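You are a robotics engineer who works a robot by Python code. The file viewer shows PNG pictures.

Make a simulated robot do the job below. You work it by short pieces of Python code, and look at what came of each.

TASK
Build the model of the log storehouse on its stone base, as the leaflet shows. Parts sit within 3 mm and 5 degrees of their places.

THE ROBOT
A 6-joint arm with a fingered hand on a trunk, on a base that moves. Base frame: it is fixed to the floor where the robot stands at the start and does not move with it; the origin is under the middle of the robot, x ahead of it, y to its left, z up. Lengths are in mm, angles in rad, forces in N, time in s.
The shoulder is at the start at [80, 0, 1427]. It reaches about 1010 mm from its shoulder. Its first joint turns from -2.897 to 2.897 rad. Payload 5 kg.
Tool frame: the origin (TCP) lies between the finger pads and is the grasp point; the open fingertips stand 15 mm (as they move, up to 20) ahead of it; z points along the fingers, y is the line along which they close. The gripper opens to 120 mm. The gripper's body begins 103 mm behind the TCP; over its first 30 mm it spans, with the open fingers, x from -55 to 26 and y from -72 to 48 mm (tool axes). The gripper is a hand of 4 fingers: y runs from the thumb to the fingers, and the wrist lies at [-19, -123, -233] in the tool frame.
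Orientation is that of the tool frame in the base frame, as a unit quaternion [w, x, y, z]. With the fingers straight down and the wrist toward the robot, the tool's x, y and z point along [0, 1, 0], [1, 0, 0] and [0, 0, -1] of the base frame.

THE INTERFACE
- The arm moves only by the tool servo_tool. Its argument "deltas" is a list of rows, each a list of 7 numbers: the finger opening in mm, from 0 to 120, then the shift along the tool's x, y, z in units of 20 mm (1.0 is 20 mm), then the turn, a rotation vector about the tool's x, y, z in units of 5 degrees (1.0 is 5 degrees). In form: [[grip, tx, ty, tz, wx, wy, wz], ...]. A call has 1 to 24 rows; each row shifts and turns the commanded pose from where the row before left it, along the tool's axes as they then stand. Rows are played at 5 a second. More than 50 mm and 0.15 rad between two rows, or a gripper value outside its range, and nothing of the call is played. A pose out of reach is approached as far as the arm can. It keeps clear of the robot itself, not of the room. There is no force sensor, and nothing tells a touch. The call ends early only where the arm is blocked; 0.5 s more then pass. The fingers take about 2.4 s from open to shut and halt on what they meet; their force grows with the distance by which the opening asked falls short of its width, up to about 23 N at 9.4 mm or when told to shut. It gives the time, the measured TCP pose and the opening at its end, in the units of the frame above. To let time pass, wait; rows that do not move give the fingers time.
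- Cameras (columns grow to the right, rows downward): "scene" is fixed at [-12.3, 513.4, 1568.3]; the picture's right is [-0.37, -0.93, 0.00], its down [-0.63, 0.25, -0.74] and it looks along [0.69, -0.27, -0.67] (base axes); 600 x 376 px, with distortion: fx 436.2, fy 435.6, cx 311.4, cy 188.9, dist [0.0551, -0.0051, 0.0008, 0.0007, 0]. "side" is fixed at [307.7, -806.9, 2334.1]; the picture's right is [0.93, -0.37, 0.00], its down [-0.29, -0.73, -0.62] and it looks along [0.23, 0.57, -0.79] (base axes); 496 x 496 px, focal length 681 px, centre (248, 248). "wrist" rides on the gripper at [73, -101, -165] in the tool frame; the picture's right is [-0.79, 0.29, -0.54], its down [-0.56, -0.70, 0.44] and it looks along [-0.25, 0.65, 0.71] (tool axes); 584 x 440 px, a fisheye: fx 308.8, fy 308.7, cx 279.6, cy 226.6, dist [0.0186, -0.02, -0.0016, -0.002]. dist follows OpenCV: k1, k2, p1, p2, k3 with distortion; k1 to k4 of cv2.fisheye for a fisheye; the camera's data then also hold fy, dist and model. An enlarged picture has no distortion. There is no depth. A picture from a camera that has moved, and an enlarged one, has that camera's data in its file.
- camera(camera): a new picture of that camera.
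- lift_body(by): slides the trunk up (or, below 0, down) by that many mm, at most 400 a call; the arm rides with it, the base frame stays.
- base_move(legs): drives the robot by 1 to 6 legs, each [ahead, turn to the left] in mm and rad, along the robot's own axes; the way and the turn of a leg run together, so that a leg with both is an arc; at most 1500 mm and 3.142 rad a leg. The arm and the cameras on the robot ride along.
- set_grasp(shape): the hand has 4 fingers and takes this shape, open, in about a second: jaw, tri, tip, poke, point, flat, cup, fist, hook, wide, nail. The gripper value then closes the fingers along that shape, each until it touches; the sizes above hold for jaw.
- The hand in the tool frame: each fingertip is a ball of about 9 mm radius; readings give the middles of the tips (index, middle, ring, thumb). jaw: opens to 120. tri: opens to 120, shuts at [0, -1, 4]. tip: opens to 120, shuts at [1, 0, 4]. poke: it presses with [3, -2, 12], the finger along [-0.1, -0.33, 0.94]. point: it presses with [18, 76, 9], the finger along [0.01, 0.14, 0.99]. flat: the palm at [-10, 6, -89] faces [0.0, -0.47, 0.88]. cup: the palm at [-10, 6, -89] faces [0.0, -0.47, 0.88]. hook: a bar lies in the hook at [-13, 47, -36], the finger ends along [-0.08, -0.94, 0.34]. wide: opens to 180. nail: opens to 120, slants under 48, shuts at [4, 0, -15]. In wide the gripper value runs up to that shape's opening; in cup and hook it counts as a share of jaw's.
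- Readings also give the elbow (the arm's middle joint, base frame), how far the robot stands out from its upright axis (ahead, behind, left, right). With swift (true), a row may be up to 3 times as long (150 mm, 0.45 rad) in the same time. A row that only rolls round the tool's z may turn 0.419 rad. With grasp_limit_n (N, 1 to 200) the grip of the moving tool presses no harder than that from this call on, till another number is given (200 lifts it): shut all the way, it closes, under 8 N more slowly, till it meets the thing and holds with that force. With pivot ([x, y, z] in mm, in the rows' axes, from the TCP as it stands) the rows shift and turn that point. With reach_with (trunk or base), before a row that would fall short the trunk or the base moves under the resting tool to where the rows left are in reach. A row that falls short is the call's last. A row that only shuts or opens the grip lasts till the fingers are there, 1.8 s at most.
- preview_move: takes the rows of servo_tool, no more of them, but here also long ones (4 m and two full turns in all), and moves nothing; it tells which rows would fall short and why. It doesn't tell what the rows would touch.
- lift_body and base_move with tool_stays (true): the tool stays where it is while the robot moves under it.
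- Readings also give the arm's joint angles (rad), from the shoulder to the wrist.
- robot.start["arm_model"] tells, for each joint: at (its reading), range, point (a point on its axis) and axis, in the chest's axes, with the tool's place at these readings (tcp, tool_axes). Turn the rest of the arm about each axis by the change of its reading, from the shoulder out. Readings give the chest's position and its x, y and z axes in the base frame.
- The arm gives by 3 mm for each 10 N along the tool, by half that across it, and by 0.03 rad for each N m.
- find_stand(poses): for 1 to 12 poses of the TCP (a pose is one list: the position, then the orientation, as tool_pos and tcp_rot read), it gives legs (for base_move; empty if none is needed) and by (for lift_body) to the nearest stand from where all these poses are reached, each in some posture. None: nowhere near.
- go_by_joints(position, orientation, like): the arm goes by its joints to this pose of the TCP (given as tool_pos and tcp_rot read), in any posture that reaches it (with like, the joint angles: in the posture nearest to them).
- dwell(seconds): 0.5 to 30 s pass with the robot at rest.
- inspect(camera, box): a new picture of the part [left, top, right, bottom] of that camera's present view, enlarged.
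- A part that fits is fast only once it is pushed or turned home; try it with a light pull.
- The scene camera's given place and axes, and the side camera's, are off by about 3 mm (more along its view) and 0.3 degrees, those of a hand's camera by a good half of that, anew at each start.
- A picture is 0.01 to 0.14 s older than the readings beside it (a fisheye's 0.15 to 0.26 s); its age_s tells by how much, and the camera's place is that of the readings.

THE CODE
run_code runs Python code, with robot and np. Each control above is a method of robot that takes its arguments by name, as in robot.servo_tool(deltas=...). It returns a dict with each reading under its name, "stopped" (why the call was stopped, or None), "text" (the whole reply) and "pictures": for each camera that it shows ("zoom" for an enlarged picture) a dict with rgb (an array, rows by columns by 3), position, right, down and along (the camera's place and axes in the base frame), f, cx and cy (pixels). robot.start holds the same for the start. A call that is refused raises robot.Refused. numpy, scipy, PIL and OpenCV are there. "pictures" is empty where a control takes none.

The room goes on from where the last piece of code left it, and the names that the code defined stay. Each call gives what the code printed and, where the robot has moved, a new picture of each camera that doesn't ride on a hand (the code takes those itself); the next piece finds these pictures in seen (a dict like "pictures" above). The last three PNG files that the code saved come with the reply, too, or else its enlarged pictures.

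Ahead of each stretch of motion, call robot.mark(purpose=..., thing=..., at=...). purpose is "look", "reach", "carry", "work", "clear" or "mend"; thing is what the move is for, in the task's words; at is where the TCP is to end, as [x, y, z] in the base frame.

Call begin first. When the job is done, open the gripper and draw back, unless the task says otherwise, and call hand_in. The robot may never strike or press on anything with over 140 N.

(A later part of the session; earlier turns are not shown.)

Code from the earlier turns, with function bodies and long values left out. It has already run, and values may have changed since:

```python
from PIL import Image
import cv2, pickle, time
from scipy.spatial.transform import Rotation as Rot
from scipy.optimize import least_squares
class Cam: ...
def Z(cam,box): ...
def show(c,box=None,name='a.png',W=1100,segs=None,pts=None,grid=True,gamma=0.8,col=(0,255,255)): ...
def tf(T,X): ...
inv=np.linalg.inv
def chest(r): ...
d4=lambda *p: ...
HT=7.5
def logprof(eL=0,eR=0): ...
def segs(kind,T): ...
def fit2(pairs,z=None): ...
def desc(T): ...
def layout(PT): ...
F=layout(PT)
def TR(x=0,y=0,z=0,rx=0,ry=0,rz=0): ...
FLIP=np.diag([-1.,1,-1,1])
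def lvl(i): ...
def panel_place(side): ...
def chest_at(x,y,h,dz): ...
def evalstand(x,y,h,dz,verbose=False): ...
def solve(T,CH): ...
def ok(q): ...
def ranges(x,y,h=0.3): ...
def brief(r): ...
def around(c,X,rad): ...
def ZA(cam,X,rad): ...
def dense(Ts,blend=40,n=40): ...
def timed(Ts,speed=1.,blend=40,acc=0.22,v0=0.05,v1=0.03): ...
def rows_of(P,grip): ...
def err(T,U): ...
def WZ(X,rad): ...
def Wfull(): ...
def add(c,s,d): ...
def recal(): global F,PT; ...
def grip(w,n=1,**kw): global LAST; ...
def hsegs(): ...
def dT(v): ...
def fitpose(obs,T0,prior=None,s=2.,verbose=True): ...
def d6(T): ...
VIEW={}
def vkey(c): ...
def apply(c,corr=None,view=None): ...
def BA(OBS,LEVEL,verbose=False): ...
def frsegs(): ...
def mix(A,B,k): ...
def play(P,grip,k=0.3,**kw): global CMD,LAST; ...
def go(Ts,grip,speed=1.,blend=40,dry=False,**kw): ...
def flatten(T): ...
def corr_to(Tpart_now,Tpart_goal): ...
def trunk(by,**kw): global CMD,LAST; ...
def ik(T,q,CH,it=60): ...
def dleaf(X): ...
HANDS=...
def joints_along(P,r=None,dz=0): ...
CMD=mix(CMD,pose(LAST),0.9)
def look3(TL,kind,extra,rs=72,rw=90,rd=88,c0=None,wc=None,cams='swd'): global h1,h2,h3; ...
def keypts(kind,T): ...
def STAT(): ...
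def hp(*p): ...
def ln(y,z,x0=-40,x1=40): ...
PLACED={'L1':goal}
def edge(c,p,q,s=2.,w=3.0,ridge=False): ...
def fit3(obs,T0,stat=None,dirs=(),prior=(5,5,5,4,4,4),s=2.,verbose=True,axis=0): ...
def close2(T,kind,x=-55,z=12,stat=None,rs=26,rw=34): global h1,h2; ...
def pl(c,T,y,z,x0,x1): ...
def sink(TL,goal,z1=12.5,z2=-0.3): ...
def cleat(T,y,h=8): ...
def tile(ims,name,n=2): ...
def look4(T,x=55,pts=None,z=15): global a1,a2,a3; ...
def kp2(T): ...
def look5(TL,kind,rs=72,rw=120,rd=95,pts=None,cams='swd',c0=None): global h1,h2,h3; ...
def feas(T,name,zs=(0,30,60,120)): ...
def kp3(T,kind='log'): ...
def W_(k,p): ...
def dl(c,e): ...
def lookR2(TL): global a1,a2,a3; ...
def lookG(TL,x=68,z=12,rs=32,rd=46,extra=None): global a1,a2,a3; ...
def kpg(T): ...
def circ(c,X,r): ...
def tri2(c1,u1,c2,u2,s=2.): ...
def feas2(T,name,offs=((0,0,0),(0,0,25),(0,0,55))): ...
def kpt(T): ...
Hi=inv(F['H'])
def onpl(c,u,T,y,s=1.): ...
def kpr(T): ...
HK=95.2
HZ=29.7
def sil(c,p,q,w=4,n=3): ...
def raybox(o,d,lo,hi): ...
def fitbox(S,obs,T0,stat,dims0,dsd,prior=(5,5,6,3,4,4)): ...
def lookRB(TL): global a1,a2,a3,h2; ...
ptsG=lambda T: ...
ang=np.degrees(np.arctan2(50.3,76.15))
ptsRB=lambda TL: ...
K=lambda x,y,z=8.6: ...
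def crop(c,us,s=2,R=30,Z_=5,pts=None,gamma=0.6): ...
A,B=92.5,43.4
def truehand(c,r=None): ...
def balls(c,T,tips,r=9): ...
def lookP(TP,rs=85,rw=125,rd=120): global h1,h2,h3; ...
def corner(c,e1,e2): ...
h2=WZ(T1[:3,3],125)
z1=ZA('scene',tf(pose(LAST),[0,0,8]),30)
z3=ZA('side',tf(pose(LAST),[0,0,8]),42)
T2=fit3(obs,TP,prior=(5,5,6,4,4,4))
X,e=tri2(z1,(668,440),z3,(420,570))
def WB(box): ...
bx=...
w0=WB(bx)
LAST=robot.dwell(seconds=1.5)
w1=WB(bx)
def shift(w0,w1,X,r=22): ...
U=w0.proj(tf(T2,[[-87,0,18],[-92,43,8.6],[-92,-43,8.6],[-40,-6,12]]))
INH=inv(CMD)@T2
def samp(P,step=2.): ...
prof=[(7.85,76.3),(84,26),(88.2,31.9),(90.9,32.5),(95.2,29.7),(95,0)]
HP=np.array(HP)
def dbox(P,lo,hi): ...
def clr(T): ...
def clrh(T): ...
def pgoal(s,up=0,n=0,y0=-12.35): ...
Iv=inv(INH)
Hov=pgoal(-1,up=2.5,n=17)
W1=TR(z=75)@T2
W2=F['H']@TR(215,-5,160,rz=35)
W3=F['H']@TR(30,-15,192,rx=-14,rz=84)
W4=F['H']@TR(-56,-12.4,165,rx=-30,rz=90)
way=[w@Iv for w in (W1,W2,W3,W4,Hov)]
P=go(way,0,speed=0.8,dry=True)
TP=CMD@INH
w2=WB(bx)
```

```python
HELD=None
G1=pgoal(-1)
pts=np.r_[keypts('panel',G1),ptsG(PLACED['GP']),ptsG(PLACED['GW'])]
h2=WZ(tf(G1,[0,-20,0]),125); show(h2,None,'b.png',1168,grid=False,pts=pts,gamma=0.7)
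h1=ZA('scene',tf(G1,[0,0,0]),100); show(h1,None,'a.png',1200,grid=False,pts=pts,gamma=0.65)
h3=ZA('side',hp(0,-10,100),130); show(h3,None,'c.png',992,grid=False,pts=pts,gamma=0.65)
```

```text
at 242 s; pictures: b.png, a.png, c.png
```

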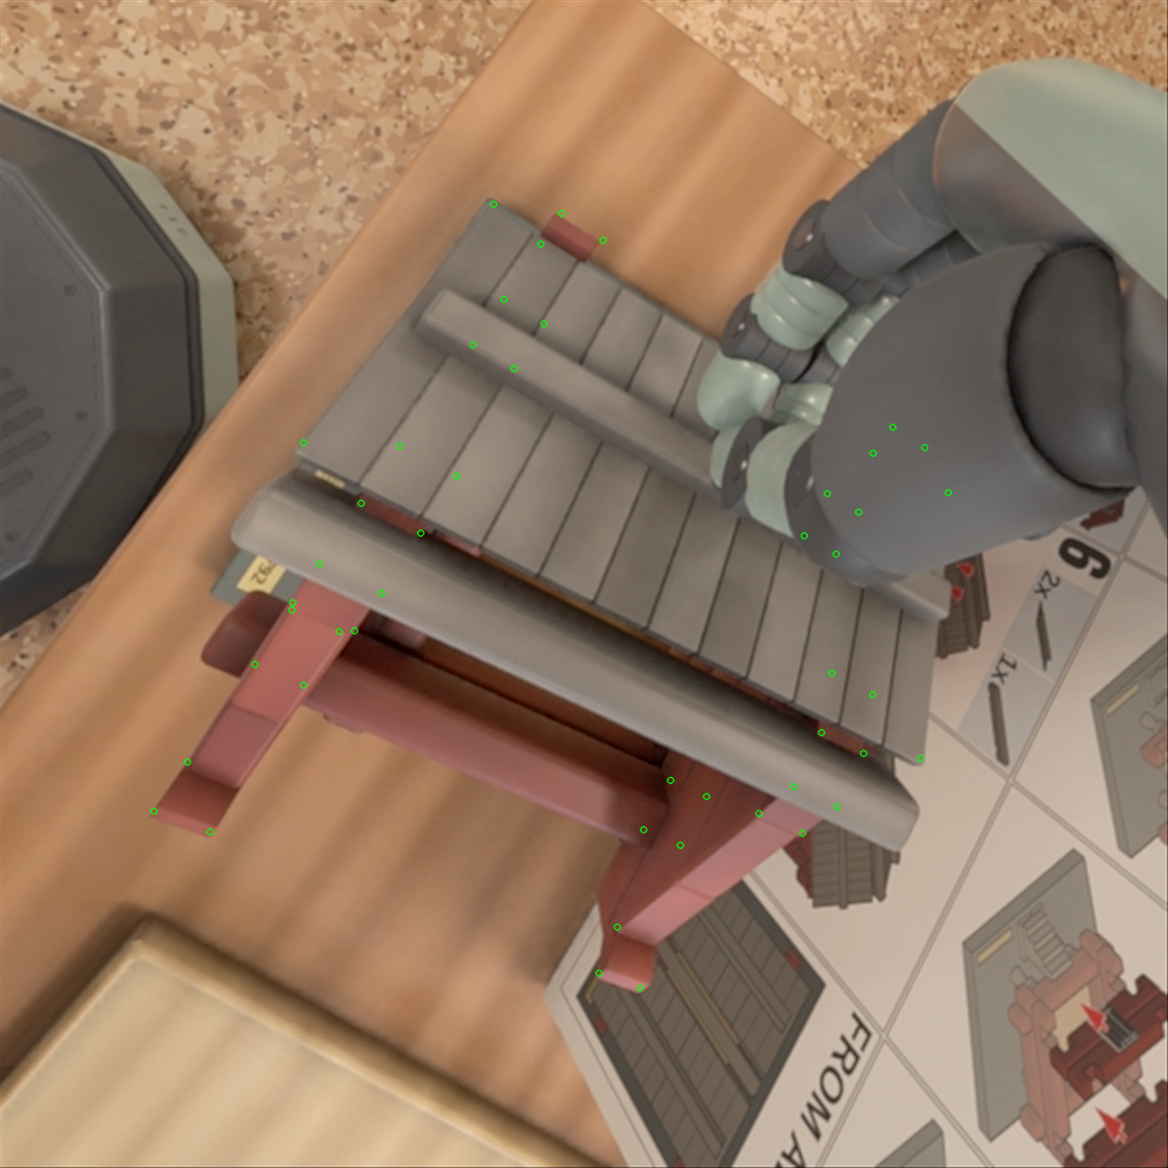

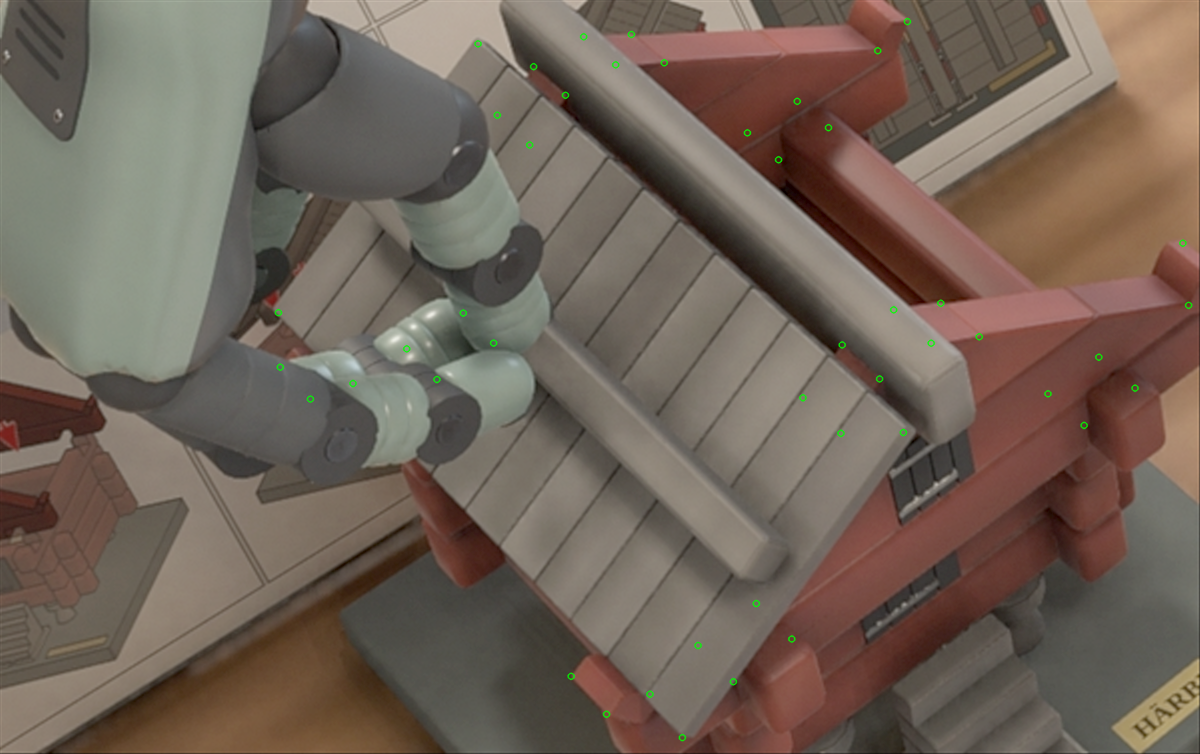

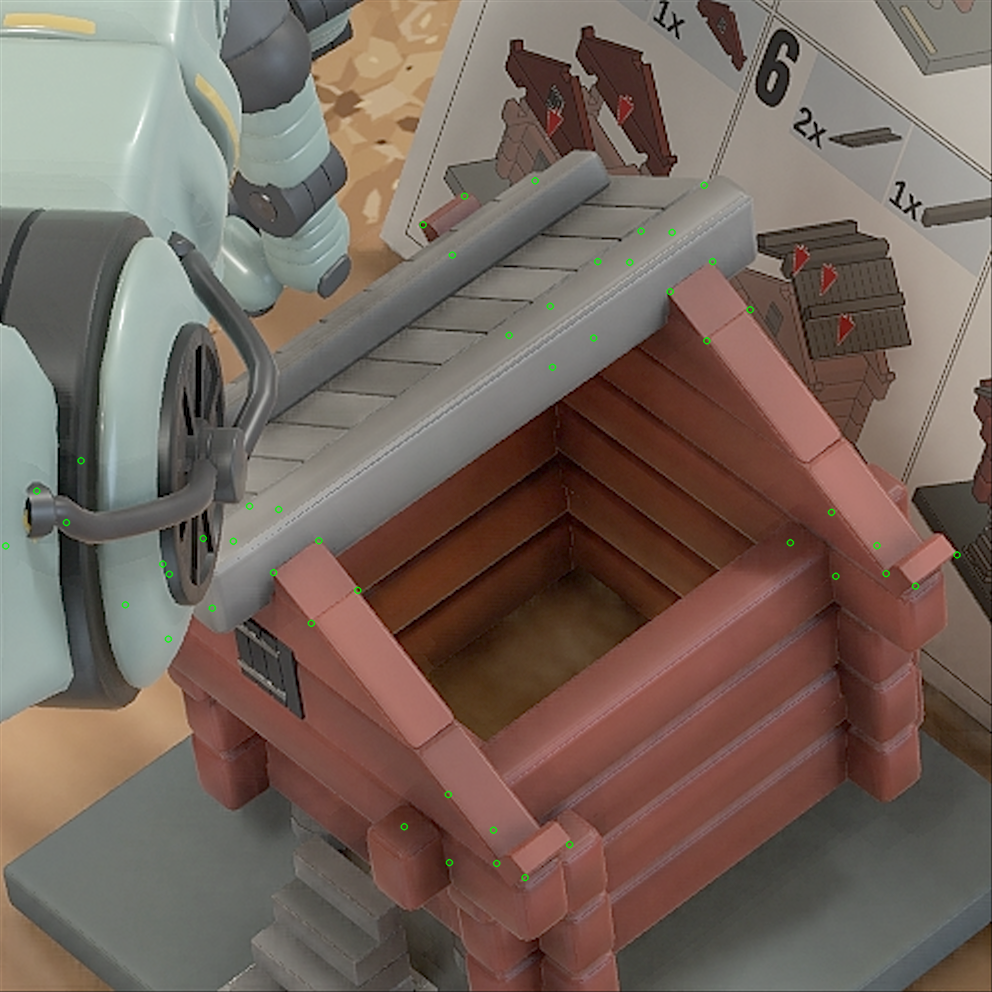

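```python
r1=crop(h2,[(490,200),(299,450),(920,762),(600,970)],pts=pts); r2=crop(h1,[(478,42),(903,432),(682,736),(278,312)],pts=pts); r3=crop(h3,[(585,160),(704,182),(525,872),(950,545)],pts=pts)
Image.fromarray(np.vstack([r1,r2,r3])).save('a.png')
z1=ZA('scene',tf(G1,[-75,40,6]),30); show(z1,None,'b.png',1200,grid=False,gamma=0.55)
z2=WZ(tf(G1,[-70,-35,6]),45); show(z2,None,'c.png',1168,grid=False,gamma=0.55)
```

```text
at 242 s; pictures: a.png, b.png, c.png
```

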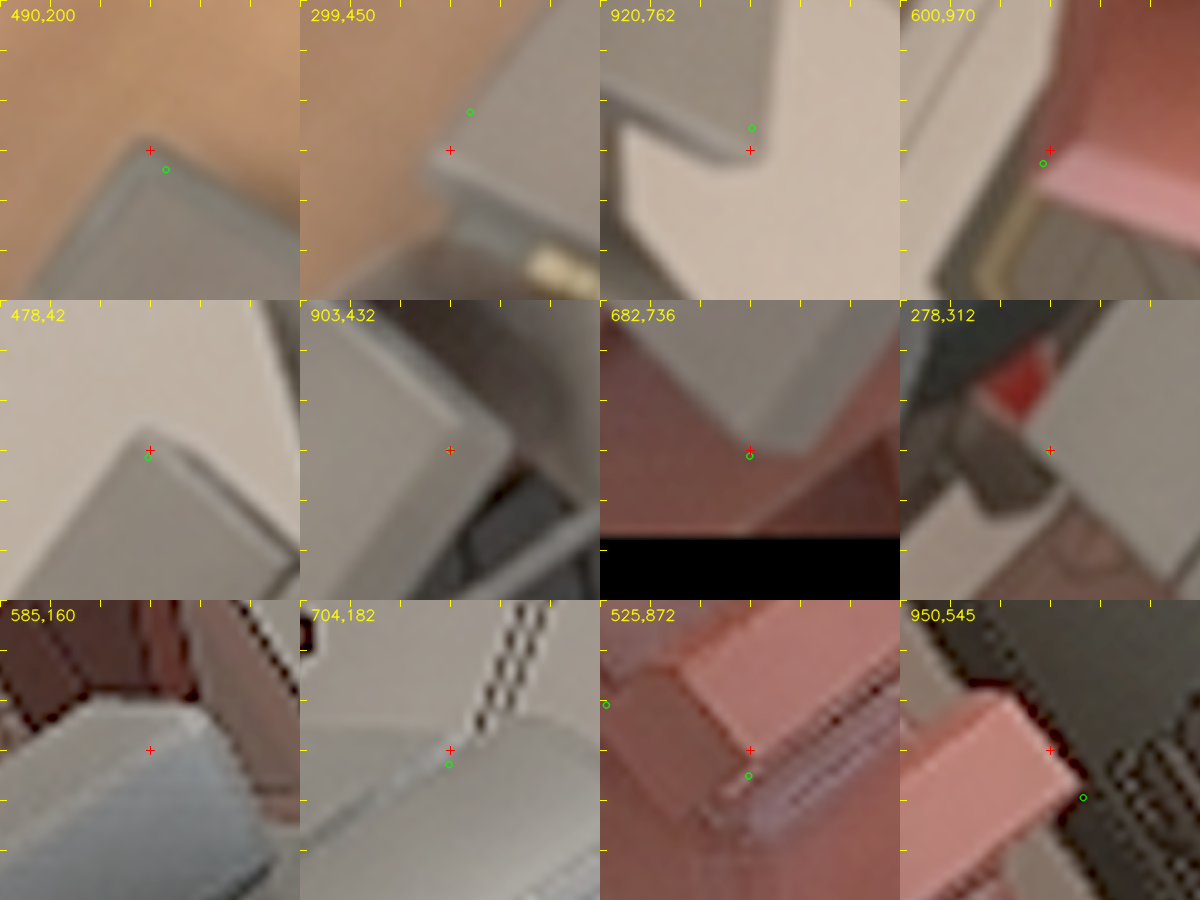

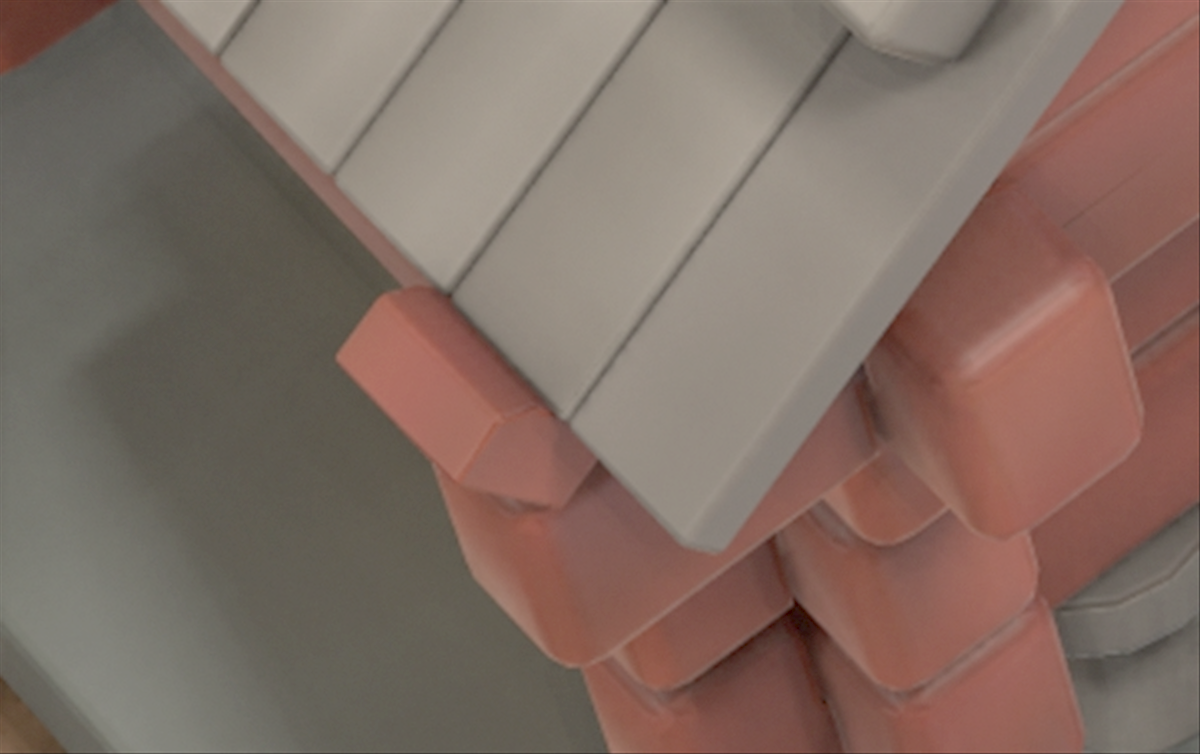

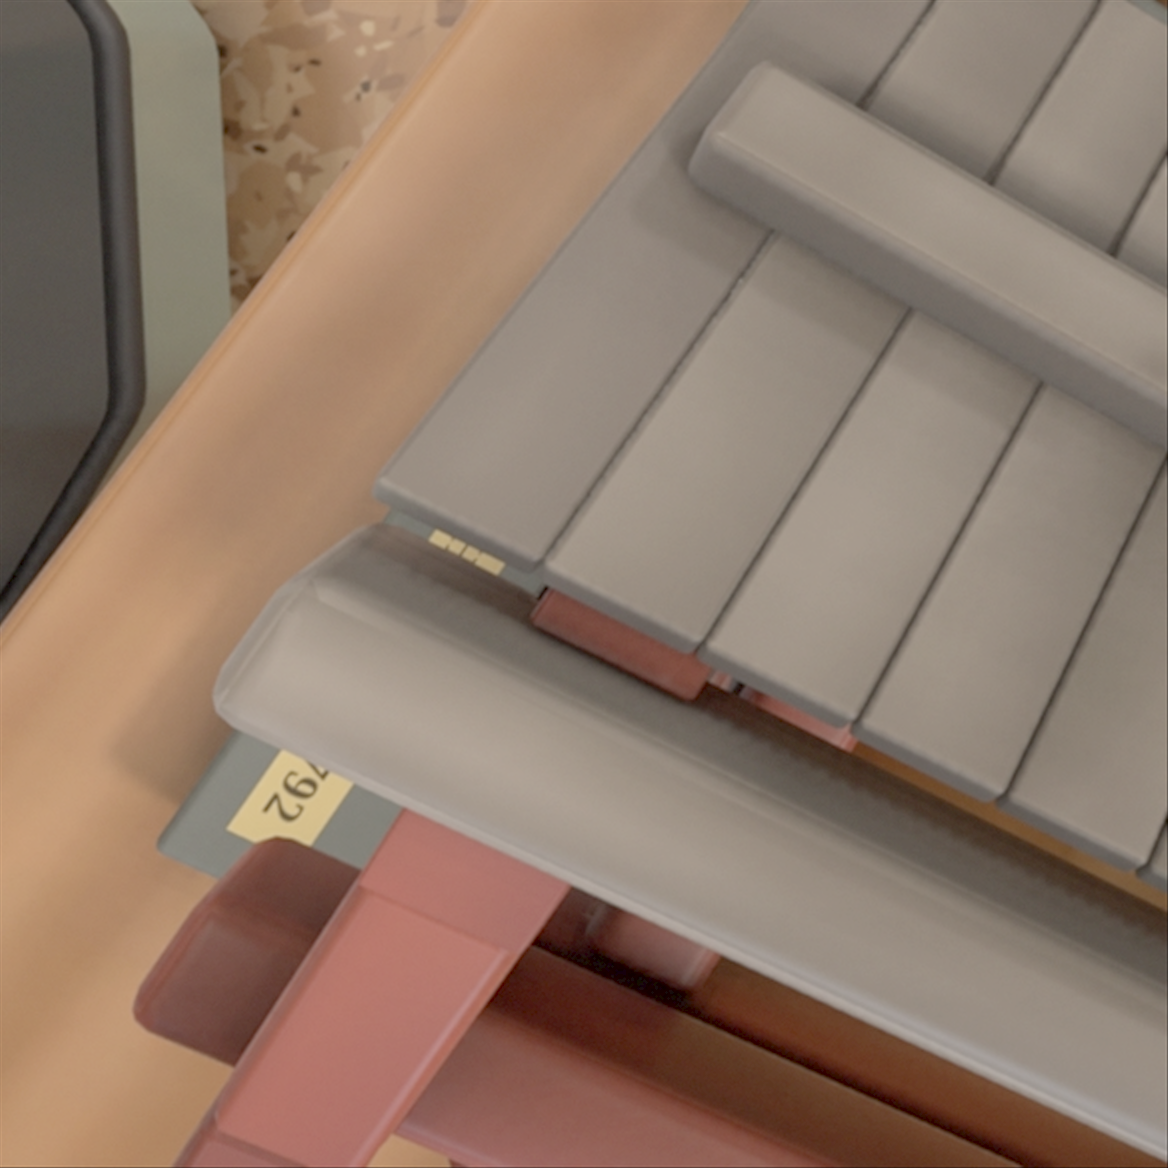

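```python
obs=[(h2,[(K(-A,B),(489.3,197.5)),(K(-A,-B),(295.5,450)),(K(A,-B),(922.5,762))]),
     (h1,[(K(A,-B),(477.5,37.5)),(K(-A,-B),(905,428)),(K(-A,B),(681,735)),(K(A,B),(273.5,310))]),
     (h3,[(K(A,-B),(707,179))])]
st=[(h2,[(W_('GP',[HK,-HT,HZ]),(597,978)),(W_('GW',[HK,-HT,HZ]),(154,815)),(W_('GW',[HK,HT,HZ]),(213,836))])]
T3=fit3(obs,G1,stat=st,prior=(4,4,4,3,3,3)); print('panel vs goal',d6(inv(G1)@T3)); print('house',d6(Hi@T3))
PLACED['p1']=T3
print(d6(inv(T3)@truehand(h2)))
```

```text
res [1.23 0.48 0.21 0.81 0.18 0.48 0.24 1.92 0.93 0.12 0.78] 
 sd [0.44 0.23 0.53 0.28 0.15 0.1 ] view [-0.69  0.44 -0.36 -0.03  0.03 -0.07]
panel vs goal xyz [-1.11 -1.05  2.5 ] rxyz [ 1.04 -0.02  0.22]
house xyz [-45.55 -13.62 110.47] rxyz [-32.41   0.1   90.39]
xyz [-0.76 -4.13 42.39] rxyz [178.2   -0.86 179.12]
at 242 s; pictures: none, as the robot has not moved
```

```python
def gsegs(g):
    out=[]
    for s in(-1,1):
        for y in(-7.7,7.7):
            P=tf(PLACED[g],[(s*x,y,z) for x,z in prof[:-1]]); out+=[[P[i],P[i+1],(255,255,0)] for i in range(len(P)-1)]
        for x,z in prof[:-1]: out.append([W_(g,[s*x,-7.7,z]),W_(g,[s*x,7.7,z]),(255,255,0)])
    return out
SG=gsegs('GP')+gsegs('GW')
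show(z1,None,'a.png',1200,grid=False,gamma=0.55,segs=SG+list(segs('panel',G1)))
z3=ZA('side',tf(G1,[75,5,8]),45); i1=show(z3,None,None,800,grid=False,gamma=0.55,segs=SG+list(segs('panel',G1))); i2=show(z3,None,None,800,grid=False,gamma=0.55)
Image.fromarray(np.hstack([i1,i2])).save('c.png')
z4=ZA('scene',tf(G1,[-78,-38,6]),28); i1=show(z4,None,None,900,grid=False,gamma=0.55,segs=SG+list(segs('panel',G1))); i2=show(z4,None,None,900,grid=False,gamma=0.55)
Image.fromarray(np.vstack([i1,i2])).save('b.png')
```

```text
at 242 s; pictures: a.png, c.png, b.png
```

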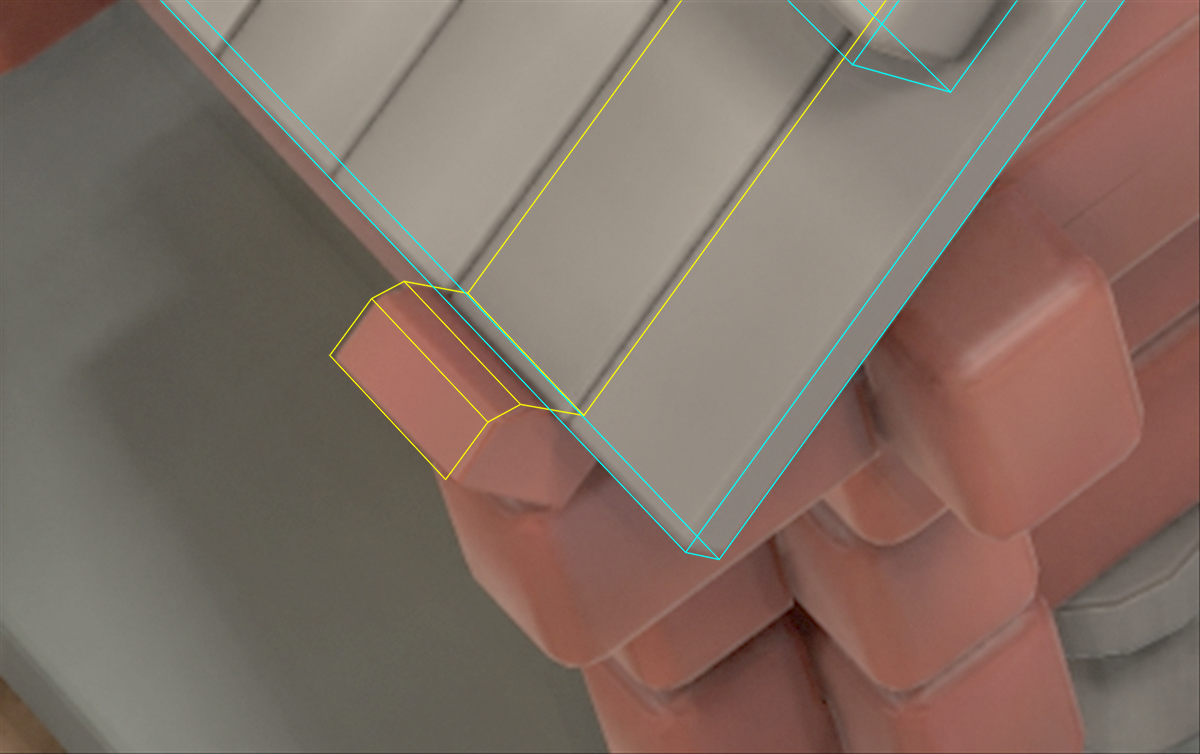

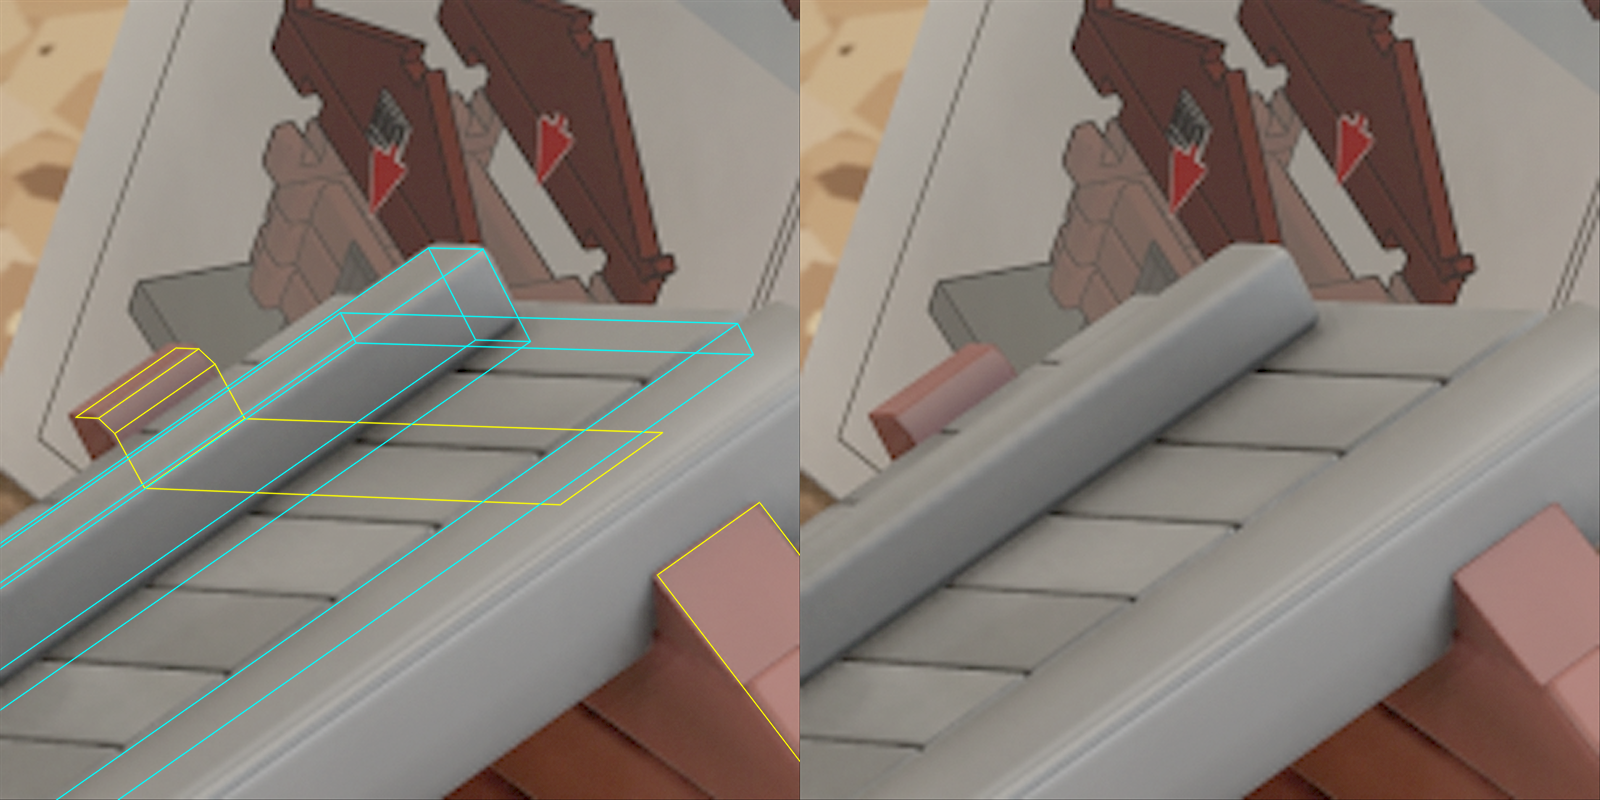

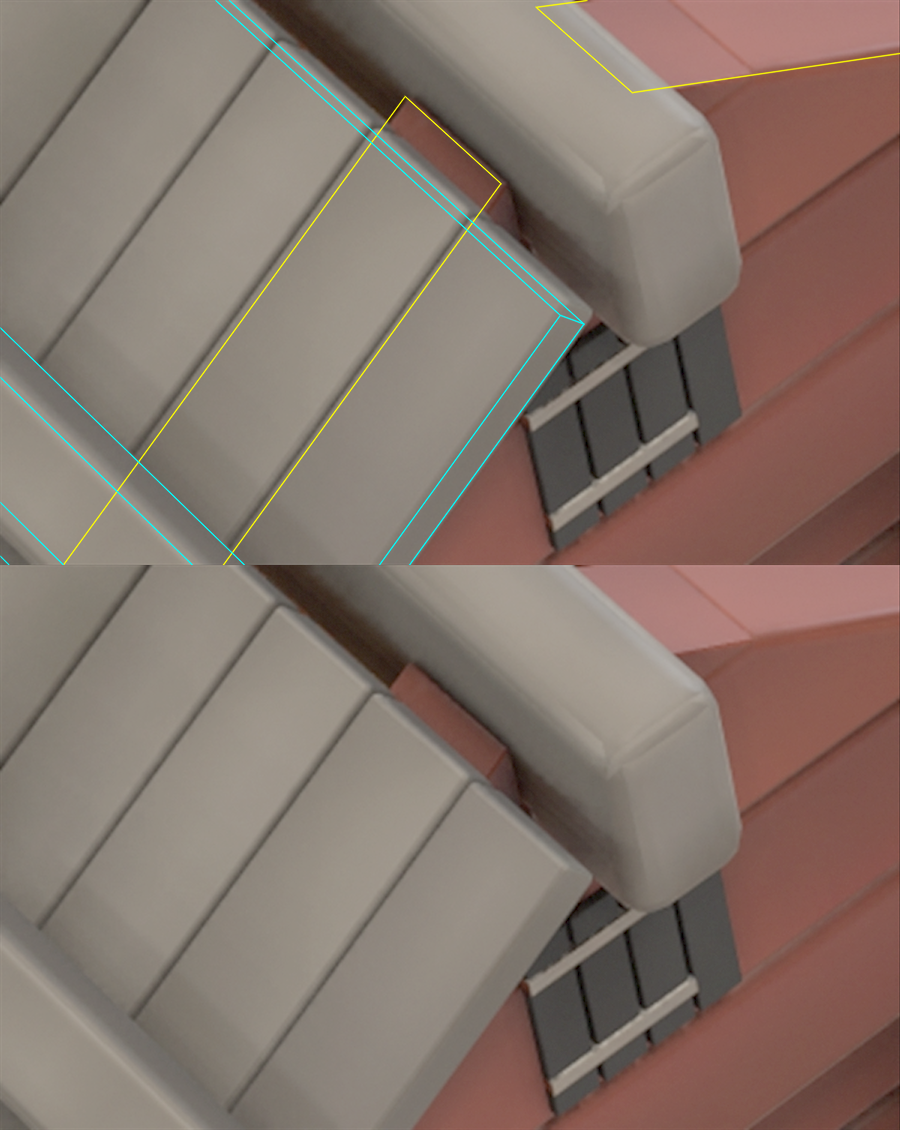

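```python
wa=WZ(tf(G1,[-78,38,6]),28); wb=WZ(tf(G1,[-78,-42,6]),28); wc=WZ(tf(G1,[80,-42,6]),34)
show(wa,None,'a.png',1168,grid=False,gamma=0.6); show(wb,None,'b.png',1168,grid=False,gamma=0.6); show(wc,None,'c.png',1168,grid=False,gamma=0.6)
for c in(wa,z1,z3): print(c.name, tf(inv(G1),c.C))
```

```text
wrist [ -72.37 -110.45  203.33]
scene [-552.34 -189.11  661.62]
side [ -791.15 -1729.56   558.73]
at 242 s; pictures: a.png, b.png, c.png
```

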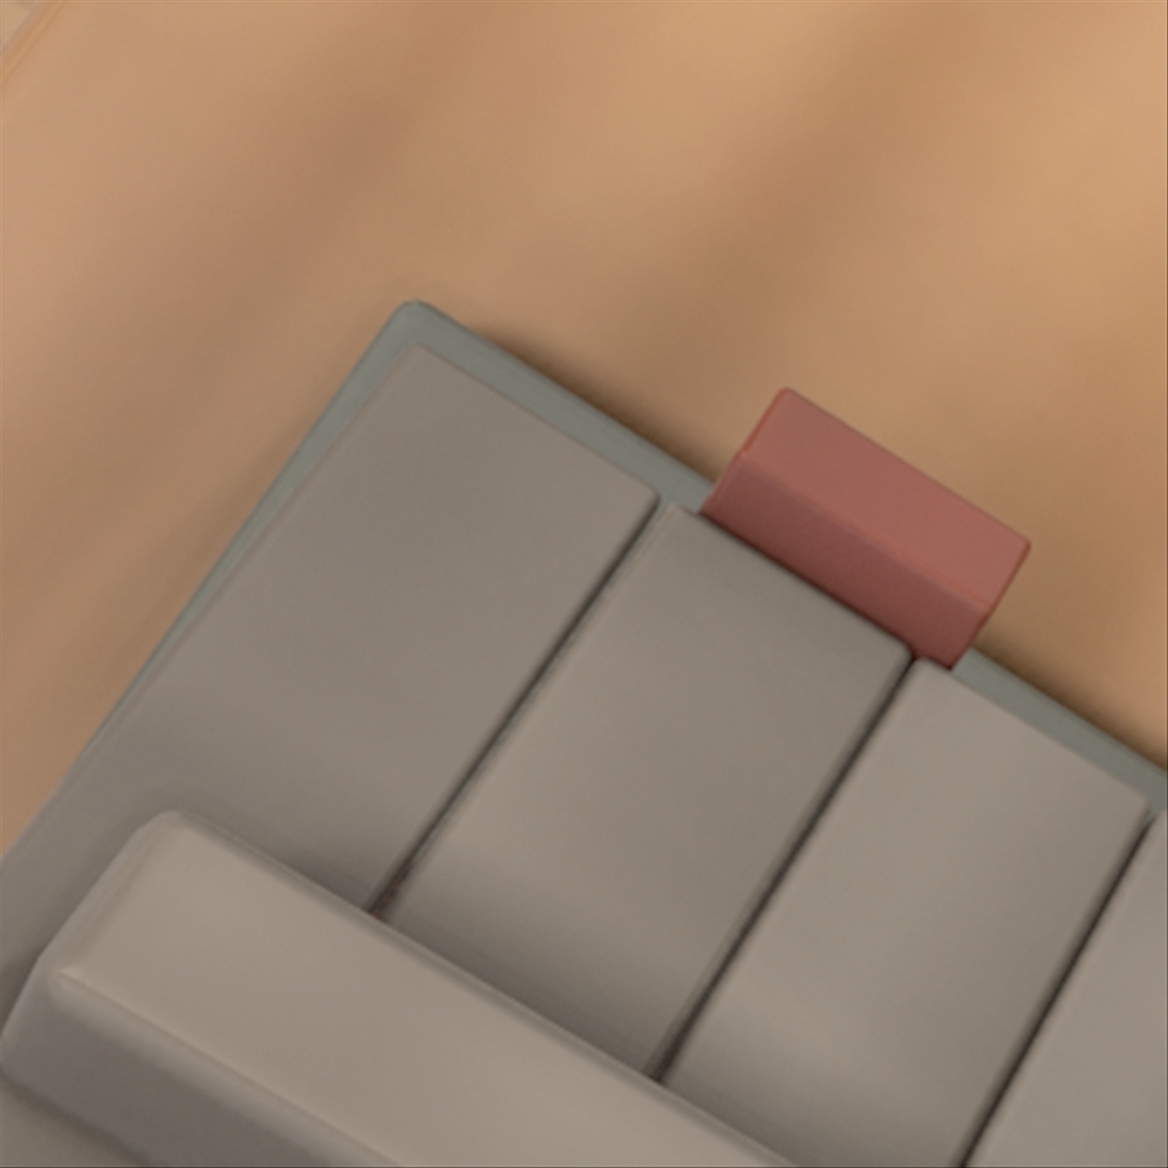

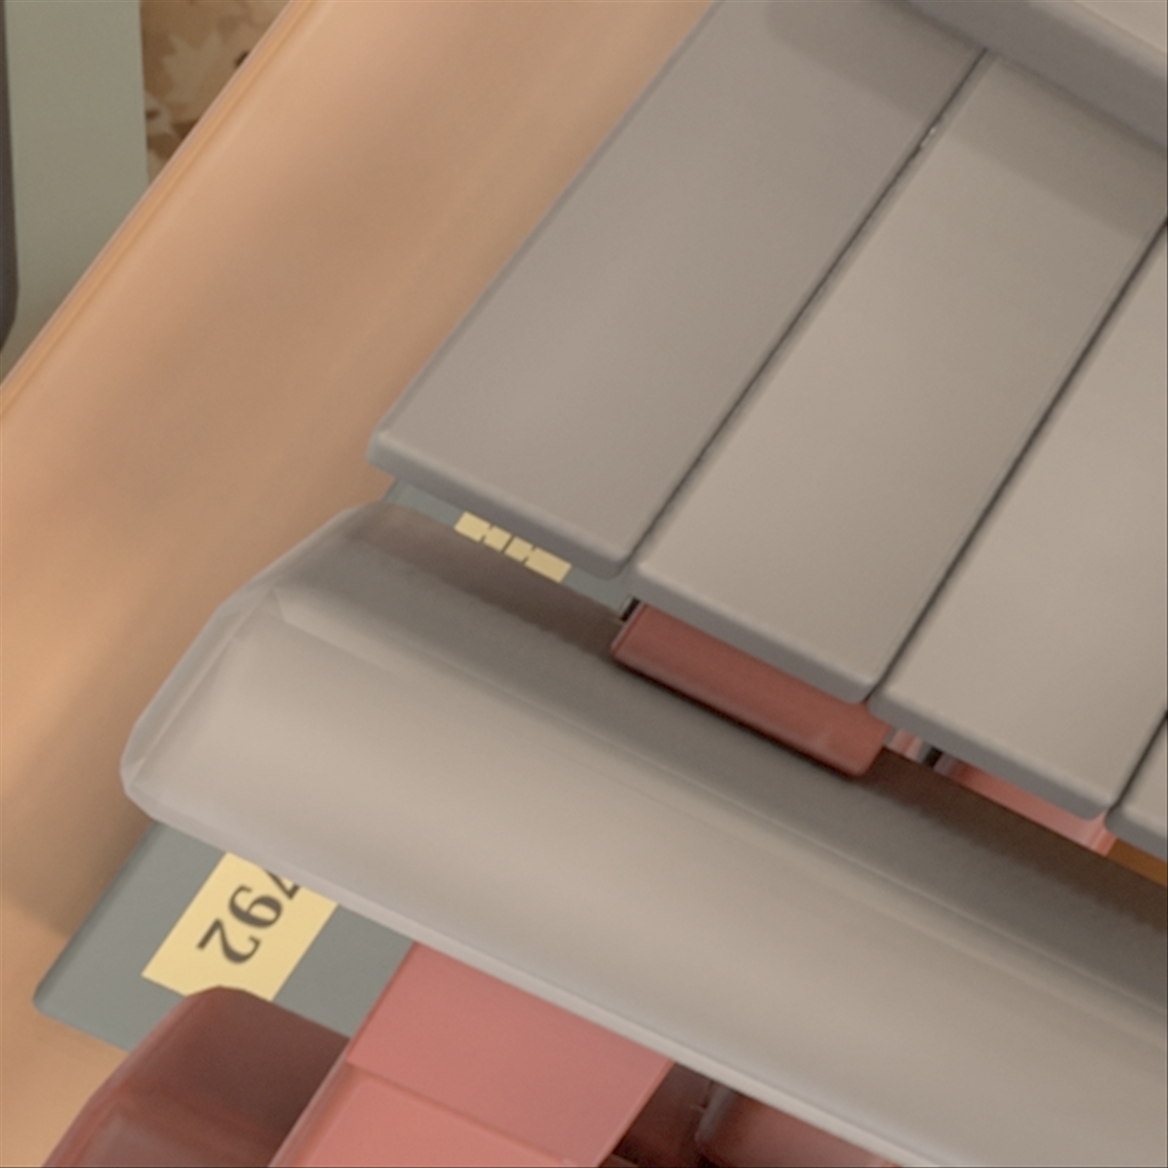

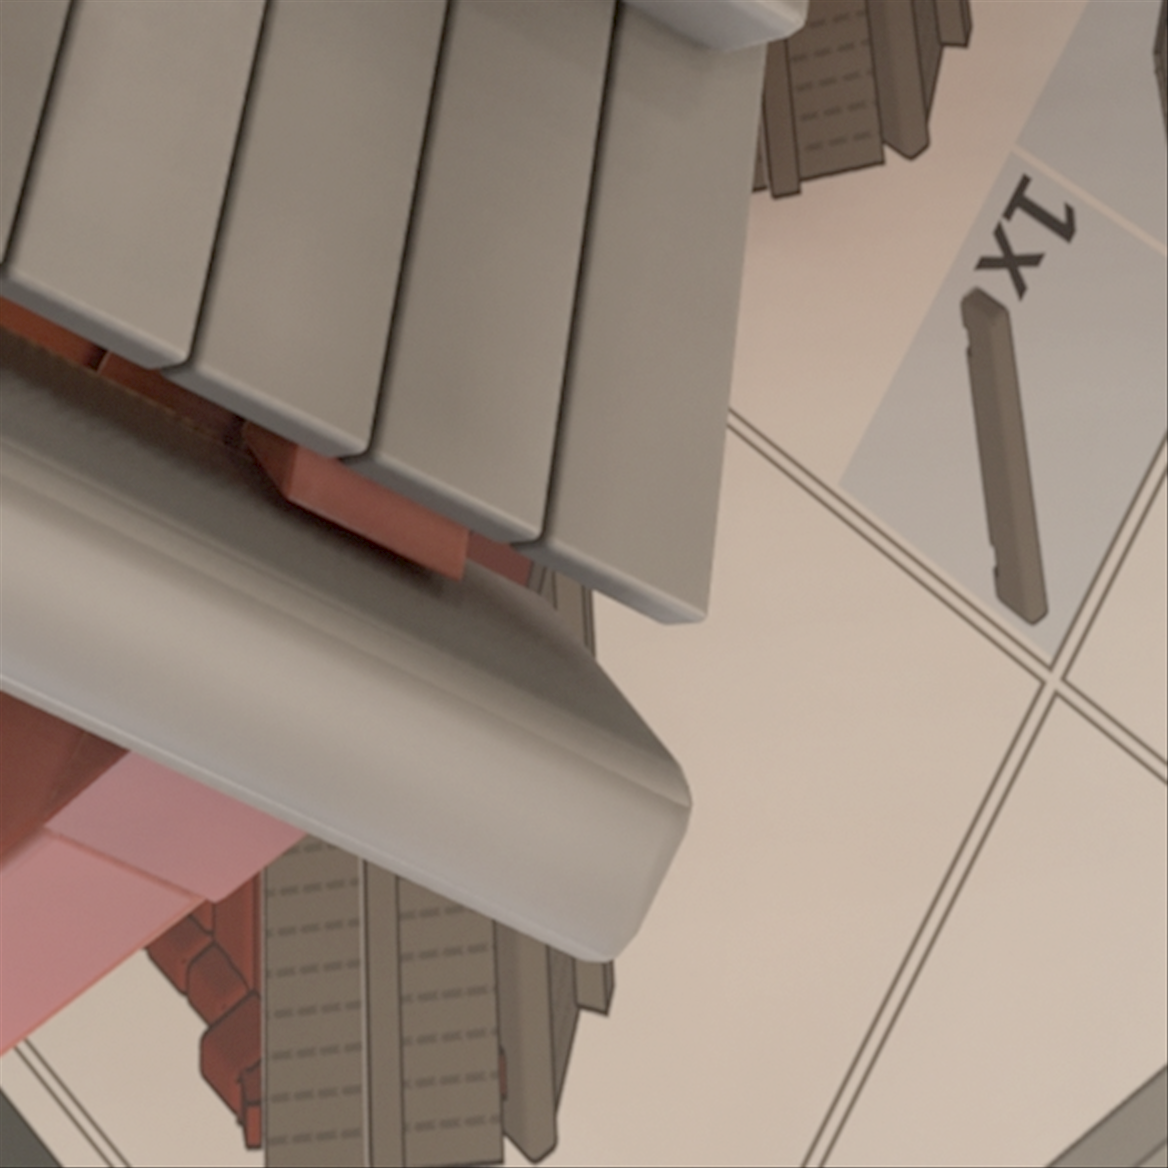

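```python
gx=lambda i:-1+i/6.
s4=1.5; s3=800/496
PO=[(wa,2,[((-1,1,1),(420,340)),((gx(1),1,1),(664,498)),((gx(2),1,1),(915,655)),((gx(3),1,1),(1156,810))]),
    (wb,2,[((-1,-1,1),(371,433)),((-1,-1,0),(365,461)),((gx(1),-1,1),(635,560)),((gx(2),-1,1),(878,683)),((gx(3),-1,1),(1119,804))]),
    (wc,2,[((1,-1,1),(708,616)),((1,-1,0),(668,626)),((gx(11),-1,1),(545,539)),((gx(10),-1,1),(372,452)),((gx(9),-1,1),(192,361))]),
    (z1,2,[((-1,1,1),(682,544)),((-1,1,0),(719,554)),((gx(1),1,1),(568,421)),((gx(2),1,1),(451,297)),((gx(3),1,1),(335,178)),((gx(4),1,1),(219,57))]),
    (z4,s4,[((-1,-1,1),(568,302)),((-1,-1,0),(594,311)),((gx(1),-1,1),(473,215)),((gx(2),-1,1),(375,127)),((gx(3),-1,1),(279,39))]),
    (h1,2,[((1,-1,1),(477.5,37.5)),((1,1,1),(273.5,310))]),
    (z3,s3,[((1,1,1),(335,297))])]
PLN=[(z3,s3,[(1,(500,305)),(1,(700,311)),(gx(11),(460,370)),(gx(11),(640,381)),(gx(10),(360,440)),(gx(10),(540,453)),(gx(9),(255,512)),(gx(9),(440,526))])]
GO=[(wa,2,'GW',[((-HK,-HT,HZ),(785,386)),((-HK,HT,HZ),(1032,543)),((-90.9,-HT,32.5),(742,450)),((-90.9,HT,32.5),(992,610))]),
    (wb,2,'GW',[((-7.85,-HT,76.3),(610,656)),((-7.85,HT,76.3),(862,779))]),
    (wc,2,'GP',[((-7.85,-HT,76.3),(287,497)),((-7.85,HT,76.3),(461,581))]),
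    (h2,2,'GP',[((HK,-HT,HZ),(597,978))]),
    (z1,2,'GW',[((-HK,HT,HZ),(336,357)),((-HK,-HT,HZ),(456,482)),((-90.9,HT,32.5),(378,297)),((-90.9,-HT,32.5),(498,422))]),
    (z4,s4,'GW',[((-7.85,HT,76.3),(410,97)),((-7.85,-HT,76.3),(507,184))]),
    (z3,s3,'GP',[((-HK,-HT,HZ),(69,414)),((-HK,HT,HZ),(172,343)),((7.85,-HT,76.3),(654,577)),((7.85,HT,76.3),(757,505))]),
    (h3,2,'GP',[((HK,HT,HZ),(956,552))]),(h3,2,'GW',[((HK,-HT,HZ),(524,874))])]
def fitroof(PO,PLN,GO,G,verbose=True):
    wc_=list({id(o[0]):o[0] for o in PO+PLN+GO if o[0].name=='wrist'}.values()); key=vkey(wc_[0]) if wc_ else None
    def un(v): return G@dT(v[:6]),{'GW':PLACED['GW']@dT(v[12:18]),'GP':PLACED['GP']@dT(v[18:24])},np.array([92.5,43.4,4.])+v[24:27]
    def res(v):
        for c in wc_: apply(c,view={key:v[6:12]})
        T,GG,(a,b,t)=un(v); r=[]
        def pt(c,s,X,u): return list((c.proj(X)[0]-np.array(u)/s)*((X-c.C)@c.R[2])/c.f)
        for c,s,L in PO:
            for p,u in L: r+=pt(c,s,tf(T,[p[0]*a,p[1]*b,4.6+t*p[2]]),u)
        for c,s,L in PLN:
            for x,u in L:
                X=tf(T,[[x*a,-b,4.6+t],[x*a,b,4.6+t]]); n=np.cross(X[0]-c.C,X[1]-c.C); n/=np.linalg.norm(n); r+=[c.ray(np.array(u)/s)[0]@n*np.linalg.norm(X.mean(0)-c.C),0]
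        for c,s,g,L in GO:
            for p,u in L: r+=pt(c,s,tf(GG[g],p),u)
        gp=np.array([.8,.8,.6,.5,.25,.3])
        return np.r_[np.array(r)/0.25,v[:6]/4,v[6:12]/np.array([1.5,1.5,1.5,.3,.3,.3]),v[12:18]/gp,v[18:24]/gp,v[24:27]/0.6]
    so=least_squares(res,np.zeros(27),loss='soft_l1',f_scale=2); r=res(so.x)[:-27]*0.25; T,GG,dm=un(so.x)
    if wc_: VIEW[key]=so.x[6:12].copy()
    print('res',np.linalg.norm(r.reshape(-1,2),axis=1).round(1)); print('panel vs goal',so.x[:6],'sd',np.sqrt(np.diag(np.linalg.inv(so.jac.T@so.jac)))[:6],'\ndims',dm,'view',so.x[6:12],'\nGW',so.x[12:18],'GP',so.x[18:24])
    s=np.sign(tf(Hi,T[:3,3])[0])
    for g in GG:
        for nm,p in(('peak',(s*7.85,0,76.3)),('hook foot',(s*84,0,26))): print(g,nm,'in panel frame (z from underside)',tf(inv(T),tf(GG[g],p))-[0,0,4.6])
    return T,GG,dm
T3,GG,dm=fitroof(PO,PLN,GO,G1)
```

```text
res [0.4 0.3 0.1 0.2 0.1 0.3 0.2 0.3 0.2 0.3 0.2 0.3 0.2 0.1 0.5 0.2 0.1 0.2 0.2 0.  0.2 0.1 0.4 0.3 0.2 0.4 0.4 0.2 0.4 0.4 0.5 0.  0.7 0.1 0.7 0.2 0.4 0.3 0.4
 0.4 0.2 0.5 0.3 0.1 0.2 0.2 0.3 0.4 0.2 0.1 0.3 0.4 0.4 0.1 0.5 0.5 0.4]
panel vs goal [-0.32 -1.08  1.36  0.18 -0.37  0.02] sd [0.2  0.12 0.33 0.14 0.14 0.08] 
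dims [92.75 43.82  4.13] view [-0.6   0.44 -0.22  0.41 -0.14 -0.06] 
GW [ 0.26 -0.4   0.85  0.35 -0.12  0.3 ] GP [-0.1   0.    0.45  0.62  0.18  0.11]
GW peak in panel frame (z from underside) [-67.81 -47.38  -0.22]
GW hook foot in panel frame (z from underside) [-67.74  43.88  -0.68]
GP peak in panel frame (z from underside) [ 67.45 -47.11  -1.27]
GP hook foot in panel frame (z from underside) [67.61 44.16 -1.26]
at 242 s; pictures: none, as the robot has not moved
```

```python
PLACED['p1']=T3
HP=np.r_[HP,tf(T3,samp([(-92.5,0,20.6),(92.5,0,20.6)])),tf(T3,samp([(-92.5,-43.8,8.6),(92.5,-43.8,8.6),(92.5,43.8,8.6),(-92.5,43.8,8.6),(-92.5,-43.8,8.6)]))]
# bar size from the placed panel
Sb=sil(wa,(220,828),(700,1108))+sil(wa,(150,830),(40,968),n=2)
Gp=TR(z=26)@TR(rx=5)@FLIP
T2t=F['p2']@TR(z=0.6)
Th=TR(z=30)@T2t@Gp
Wa=CMD@TR(z=-22); Wa=TR(z=14)@Wa
Wb=mix(CMD,Th,0.22); Wb[:3,3]=hp(10,-14,212)
Wc=mix(CMD,Th,0.6); Wc[:3,3]=hp(300,-8,160)
way=[Wa,Wb,Wc,TR(z=45)@Th,Th]
P=go(way,24,dry=True)
for T in P: print(np.round(tf(Hi,T[:3,3]),0), 'hand %.0f'%clrh(T), Rot.from_matrix(T[:3,:3]).as_euler('xyz',degrees=True).round(0))
G2=pgoal(1,up=0.5,n=0.5)
for n in(0,15): print(solve(pgoal(1,n=n)@Gp,chest(LAST)))
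```

```text
edge wrist offs [-0.45  0.8 ] mad 0.03
  edge wrist offs [ 3.88 -0.03] mad 0.01
rows 23 unreached 0 elbow 0.90..1.96 pitch -1.81..-0.89 roll -0.85..-0.46 leaflet 167
[-65. -14. 148.] hand 17 [-149.   -0. -157.]
[-67. -14. 155.] hand 20 [-149.   -0. -157.]
[-67. -14. 172.] hand 30 [-150.    0. -158.]
[-54. -14. 188.] hand 37 [-151.    1. -162.]
[-32. -14. 197.] hand 42 [-152.    3. -168.]
[ -3. -14. 206.] hand 32 [-155.    5. -175.]
[ 37. -13. 207.] hand 31 [-157.    6.  178.]
[ 81. -13. 199.] hand 51 [-160.    7.  172.]
[125. -12. 191.] hand 80 [-162.    8.  167.]
[169. -11. 184.] hand 96 [-164.    8.  161.]
[213. -10. 176.] hand 118 [-166.    8.  155.]
[256.  -9. 168.] hand 149 [-169.    8.  149.]
[300.  -8. 158.] hand 183 [-171.    8.  143.]
[342.  -7. 143.] hand 220 [-174.    7.  137.]
[383.  -6. 127.] hand 259 [-176.    7.  131.]
[425.  -5. 110.] hand 292 [-178.    5.  125.]
[465.  -4.  94.] hand 311 [180.   4. 119.]
[501.  -3.  80.] hand 331 [178.   3. 114.]
[531.  -2.  68.] hand 349 [177.   2. 109.]
[554.  -1.  54.] hand 363 [176.   1. 106.]
[566.  -1.  37.] hand 367 [175.   0. 104.]
[570.  -1.  22.] hand 367 [175.   0. 104.]
[570.  -1.  12.] hand 365 [175.   0. 104.]
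[570.  -1.   8.] hand 364 [175.   0. 104.]
[-0.51  0.32  0.    1.16  1.33 -1.47 -1.63]
[-0.5   0.31  0.    1.21  1.32 -1.49 -1.59]
at 242 s; pictures: none, as the robot has not moved
```

```python
robot.mark(purpose='reach',thing='right roof panel',at=[float(v) for v in (T2t@Gp)[:3,3]])
go(way,24)
lookP(T2t)
zh=ZA('scene',hp(0,-12,95),115); show(zh,None,'d.png',1200,grid=False,gamma=0.65,pts=np.r_[keypts('panel',G1)])
for n in 'abc': Image.open(n+'.png').save(n+'2.png')
```

```text
rows 23 unreached 0 elbow 0.90..1.96 pitch -1.81..-0.89 roll -0.85..-0.46 leaflet 167
t 246.8 stop None pos [831.4, -7.3, 813.3] w 24.2 q [0.143, 0.058, 0.0, 1.496, 0.337, -0.883, -0.515] trunk [-762.0, 78.0] base [220.5, 3.2, -0.006]
  tips [[11.5, 21.8, 5.2], [-10.8, 20.4, 5.2], [-33.3, -7.4, -64.6], [0.7, -21.9, 2.9]]
  off aim: dp [-0.04  1.12 -0.16] drot(deg) [ 0.07 -0.22  0.24]
at 247 s; pictures: scene, side, a2.png, b2.png, c2.png
```

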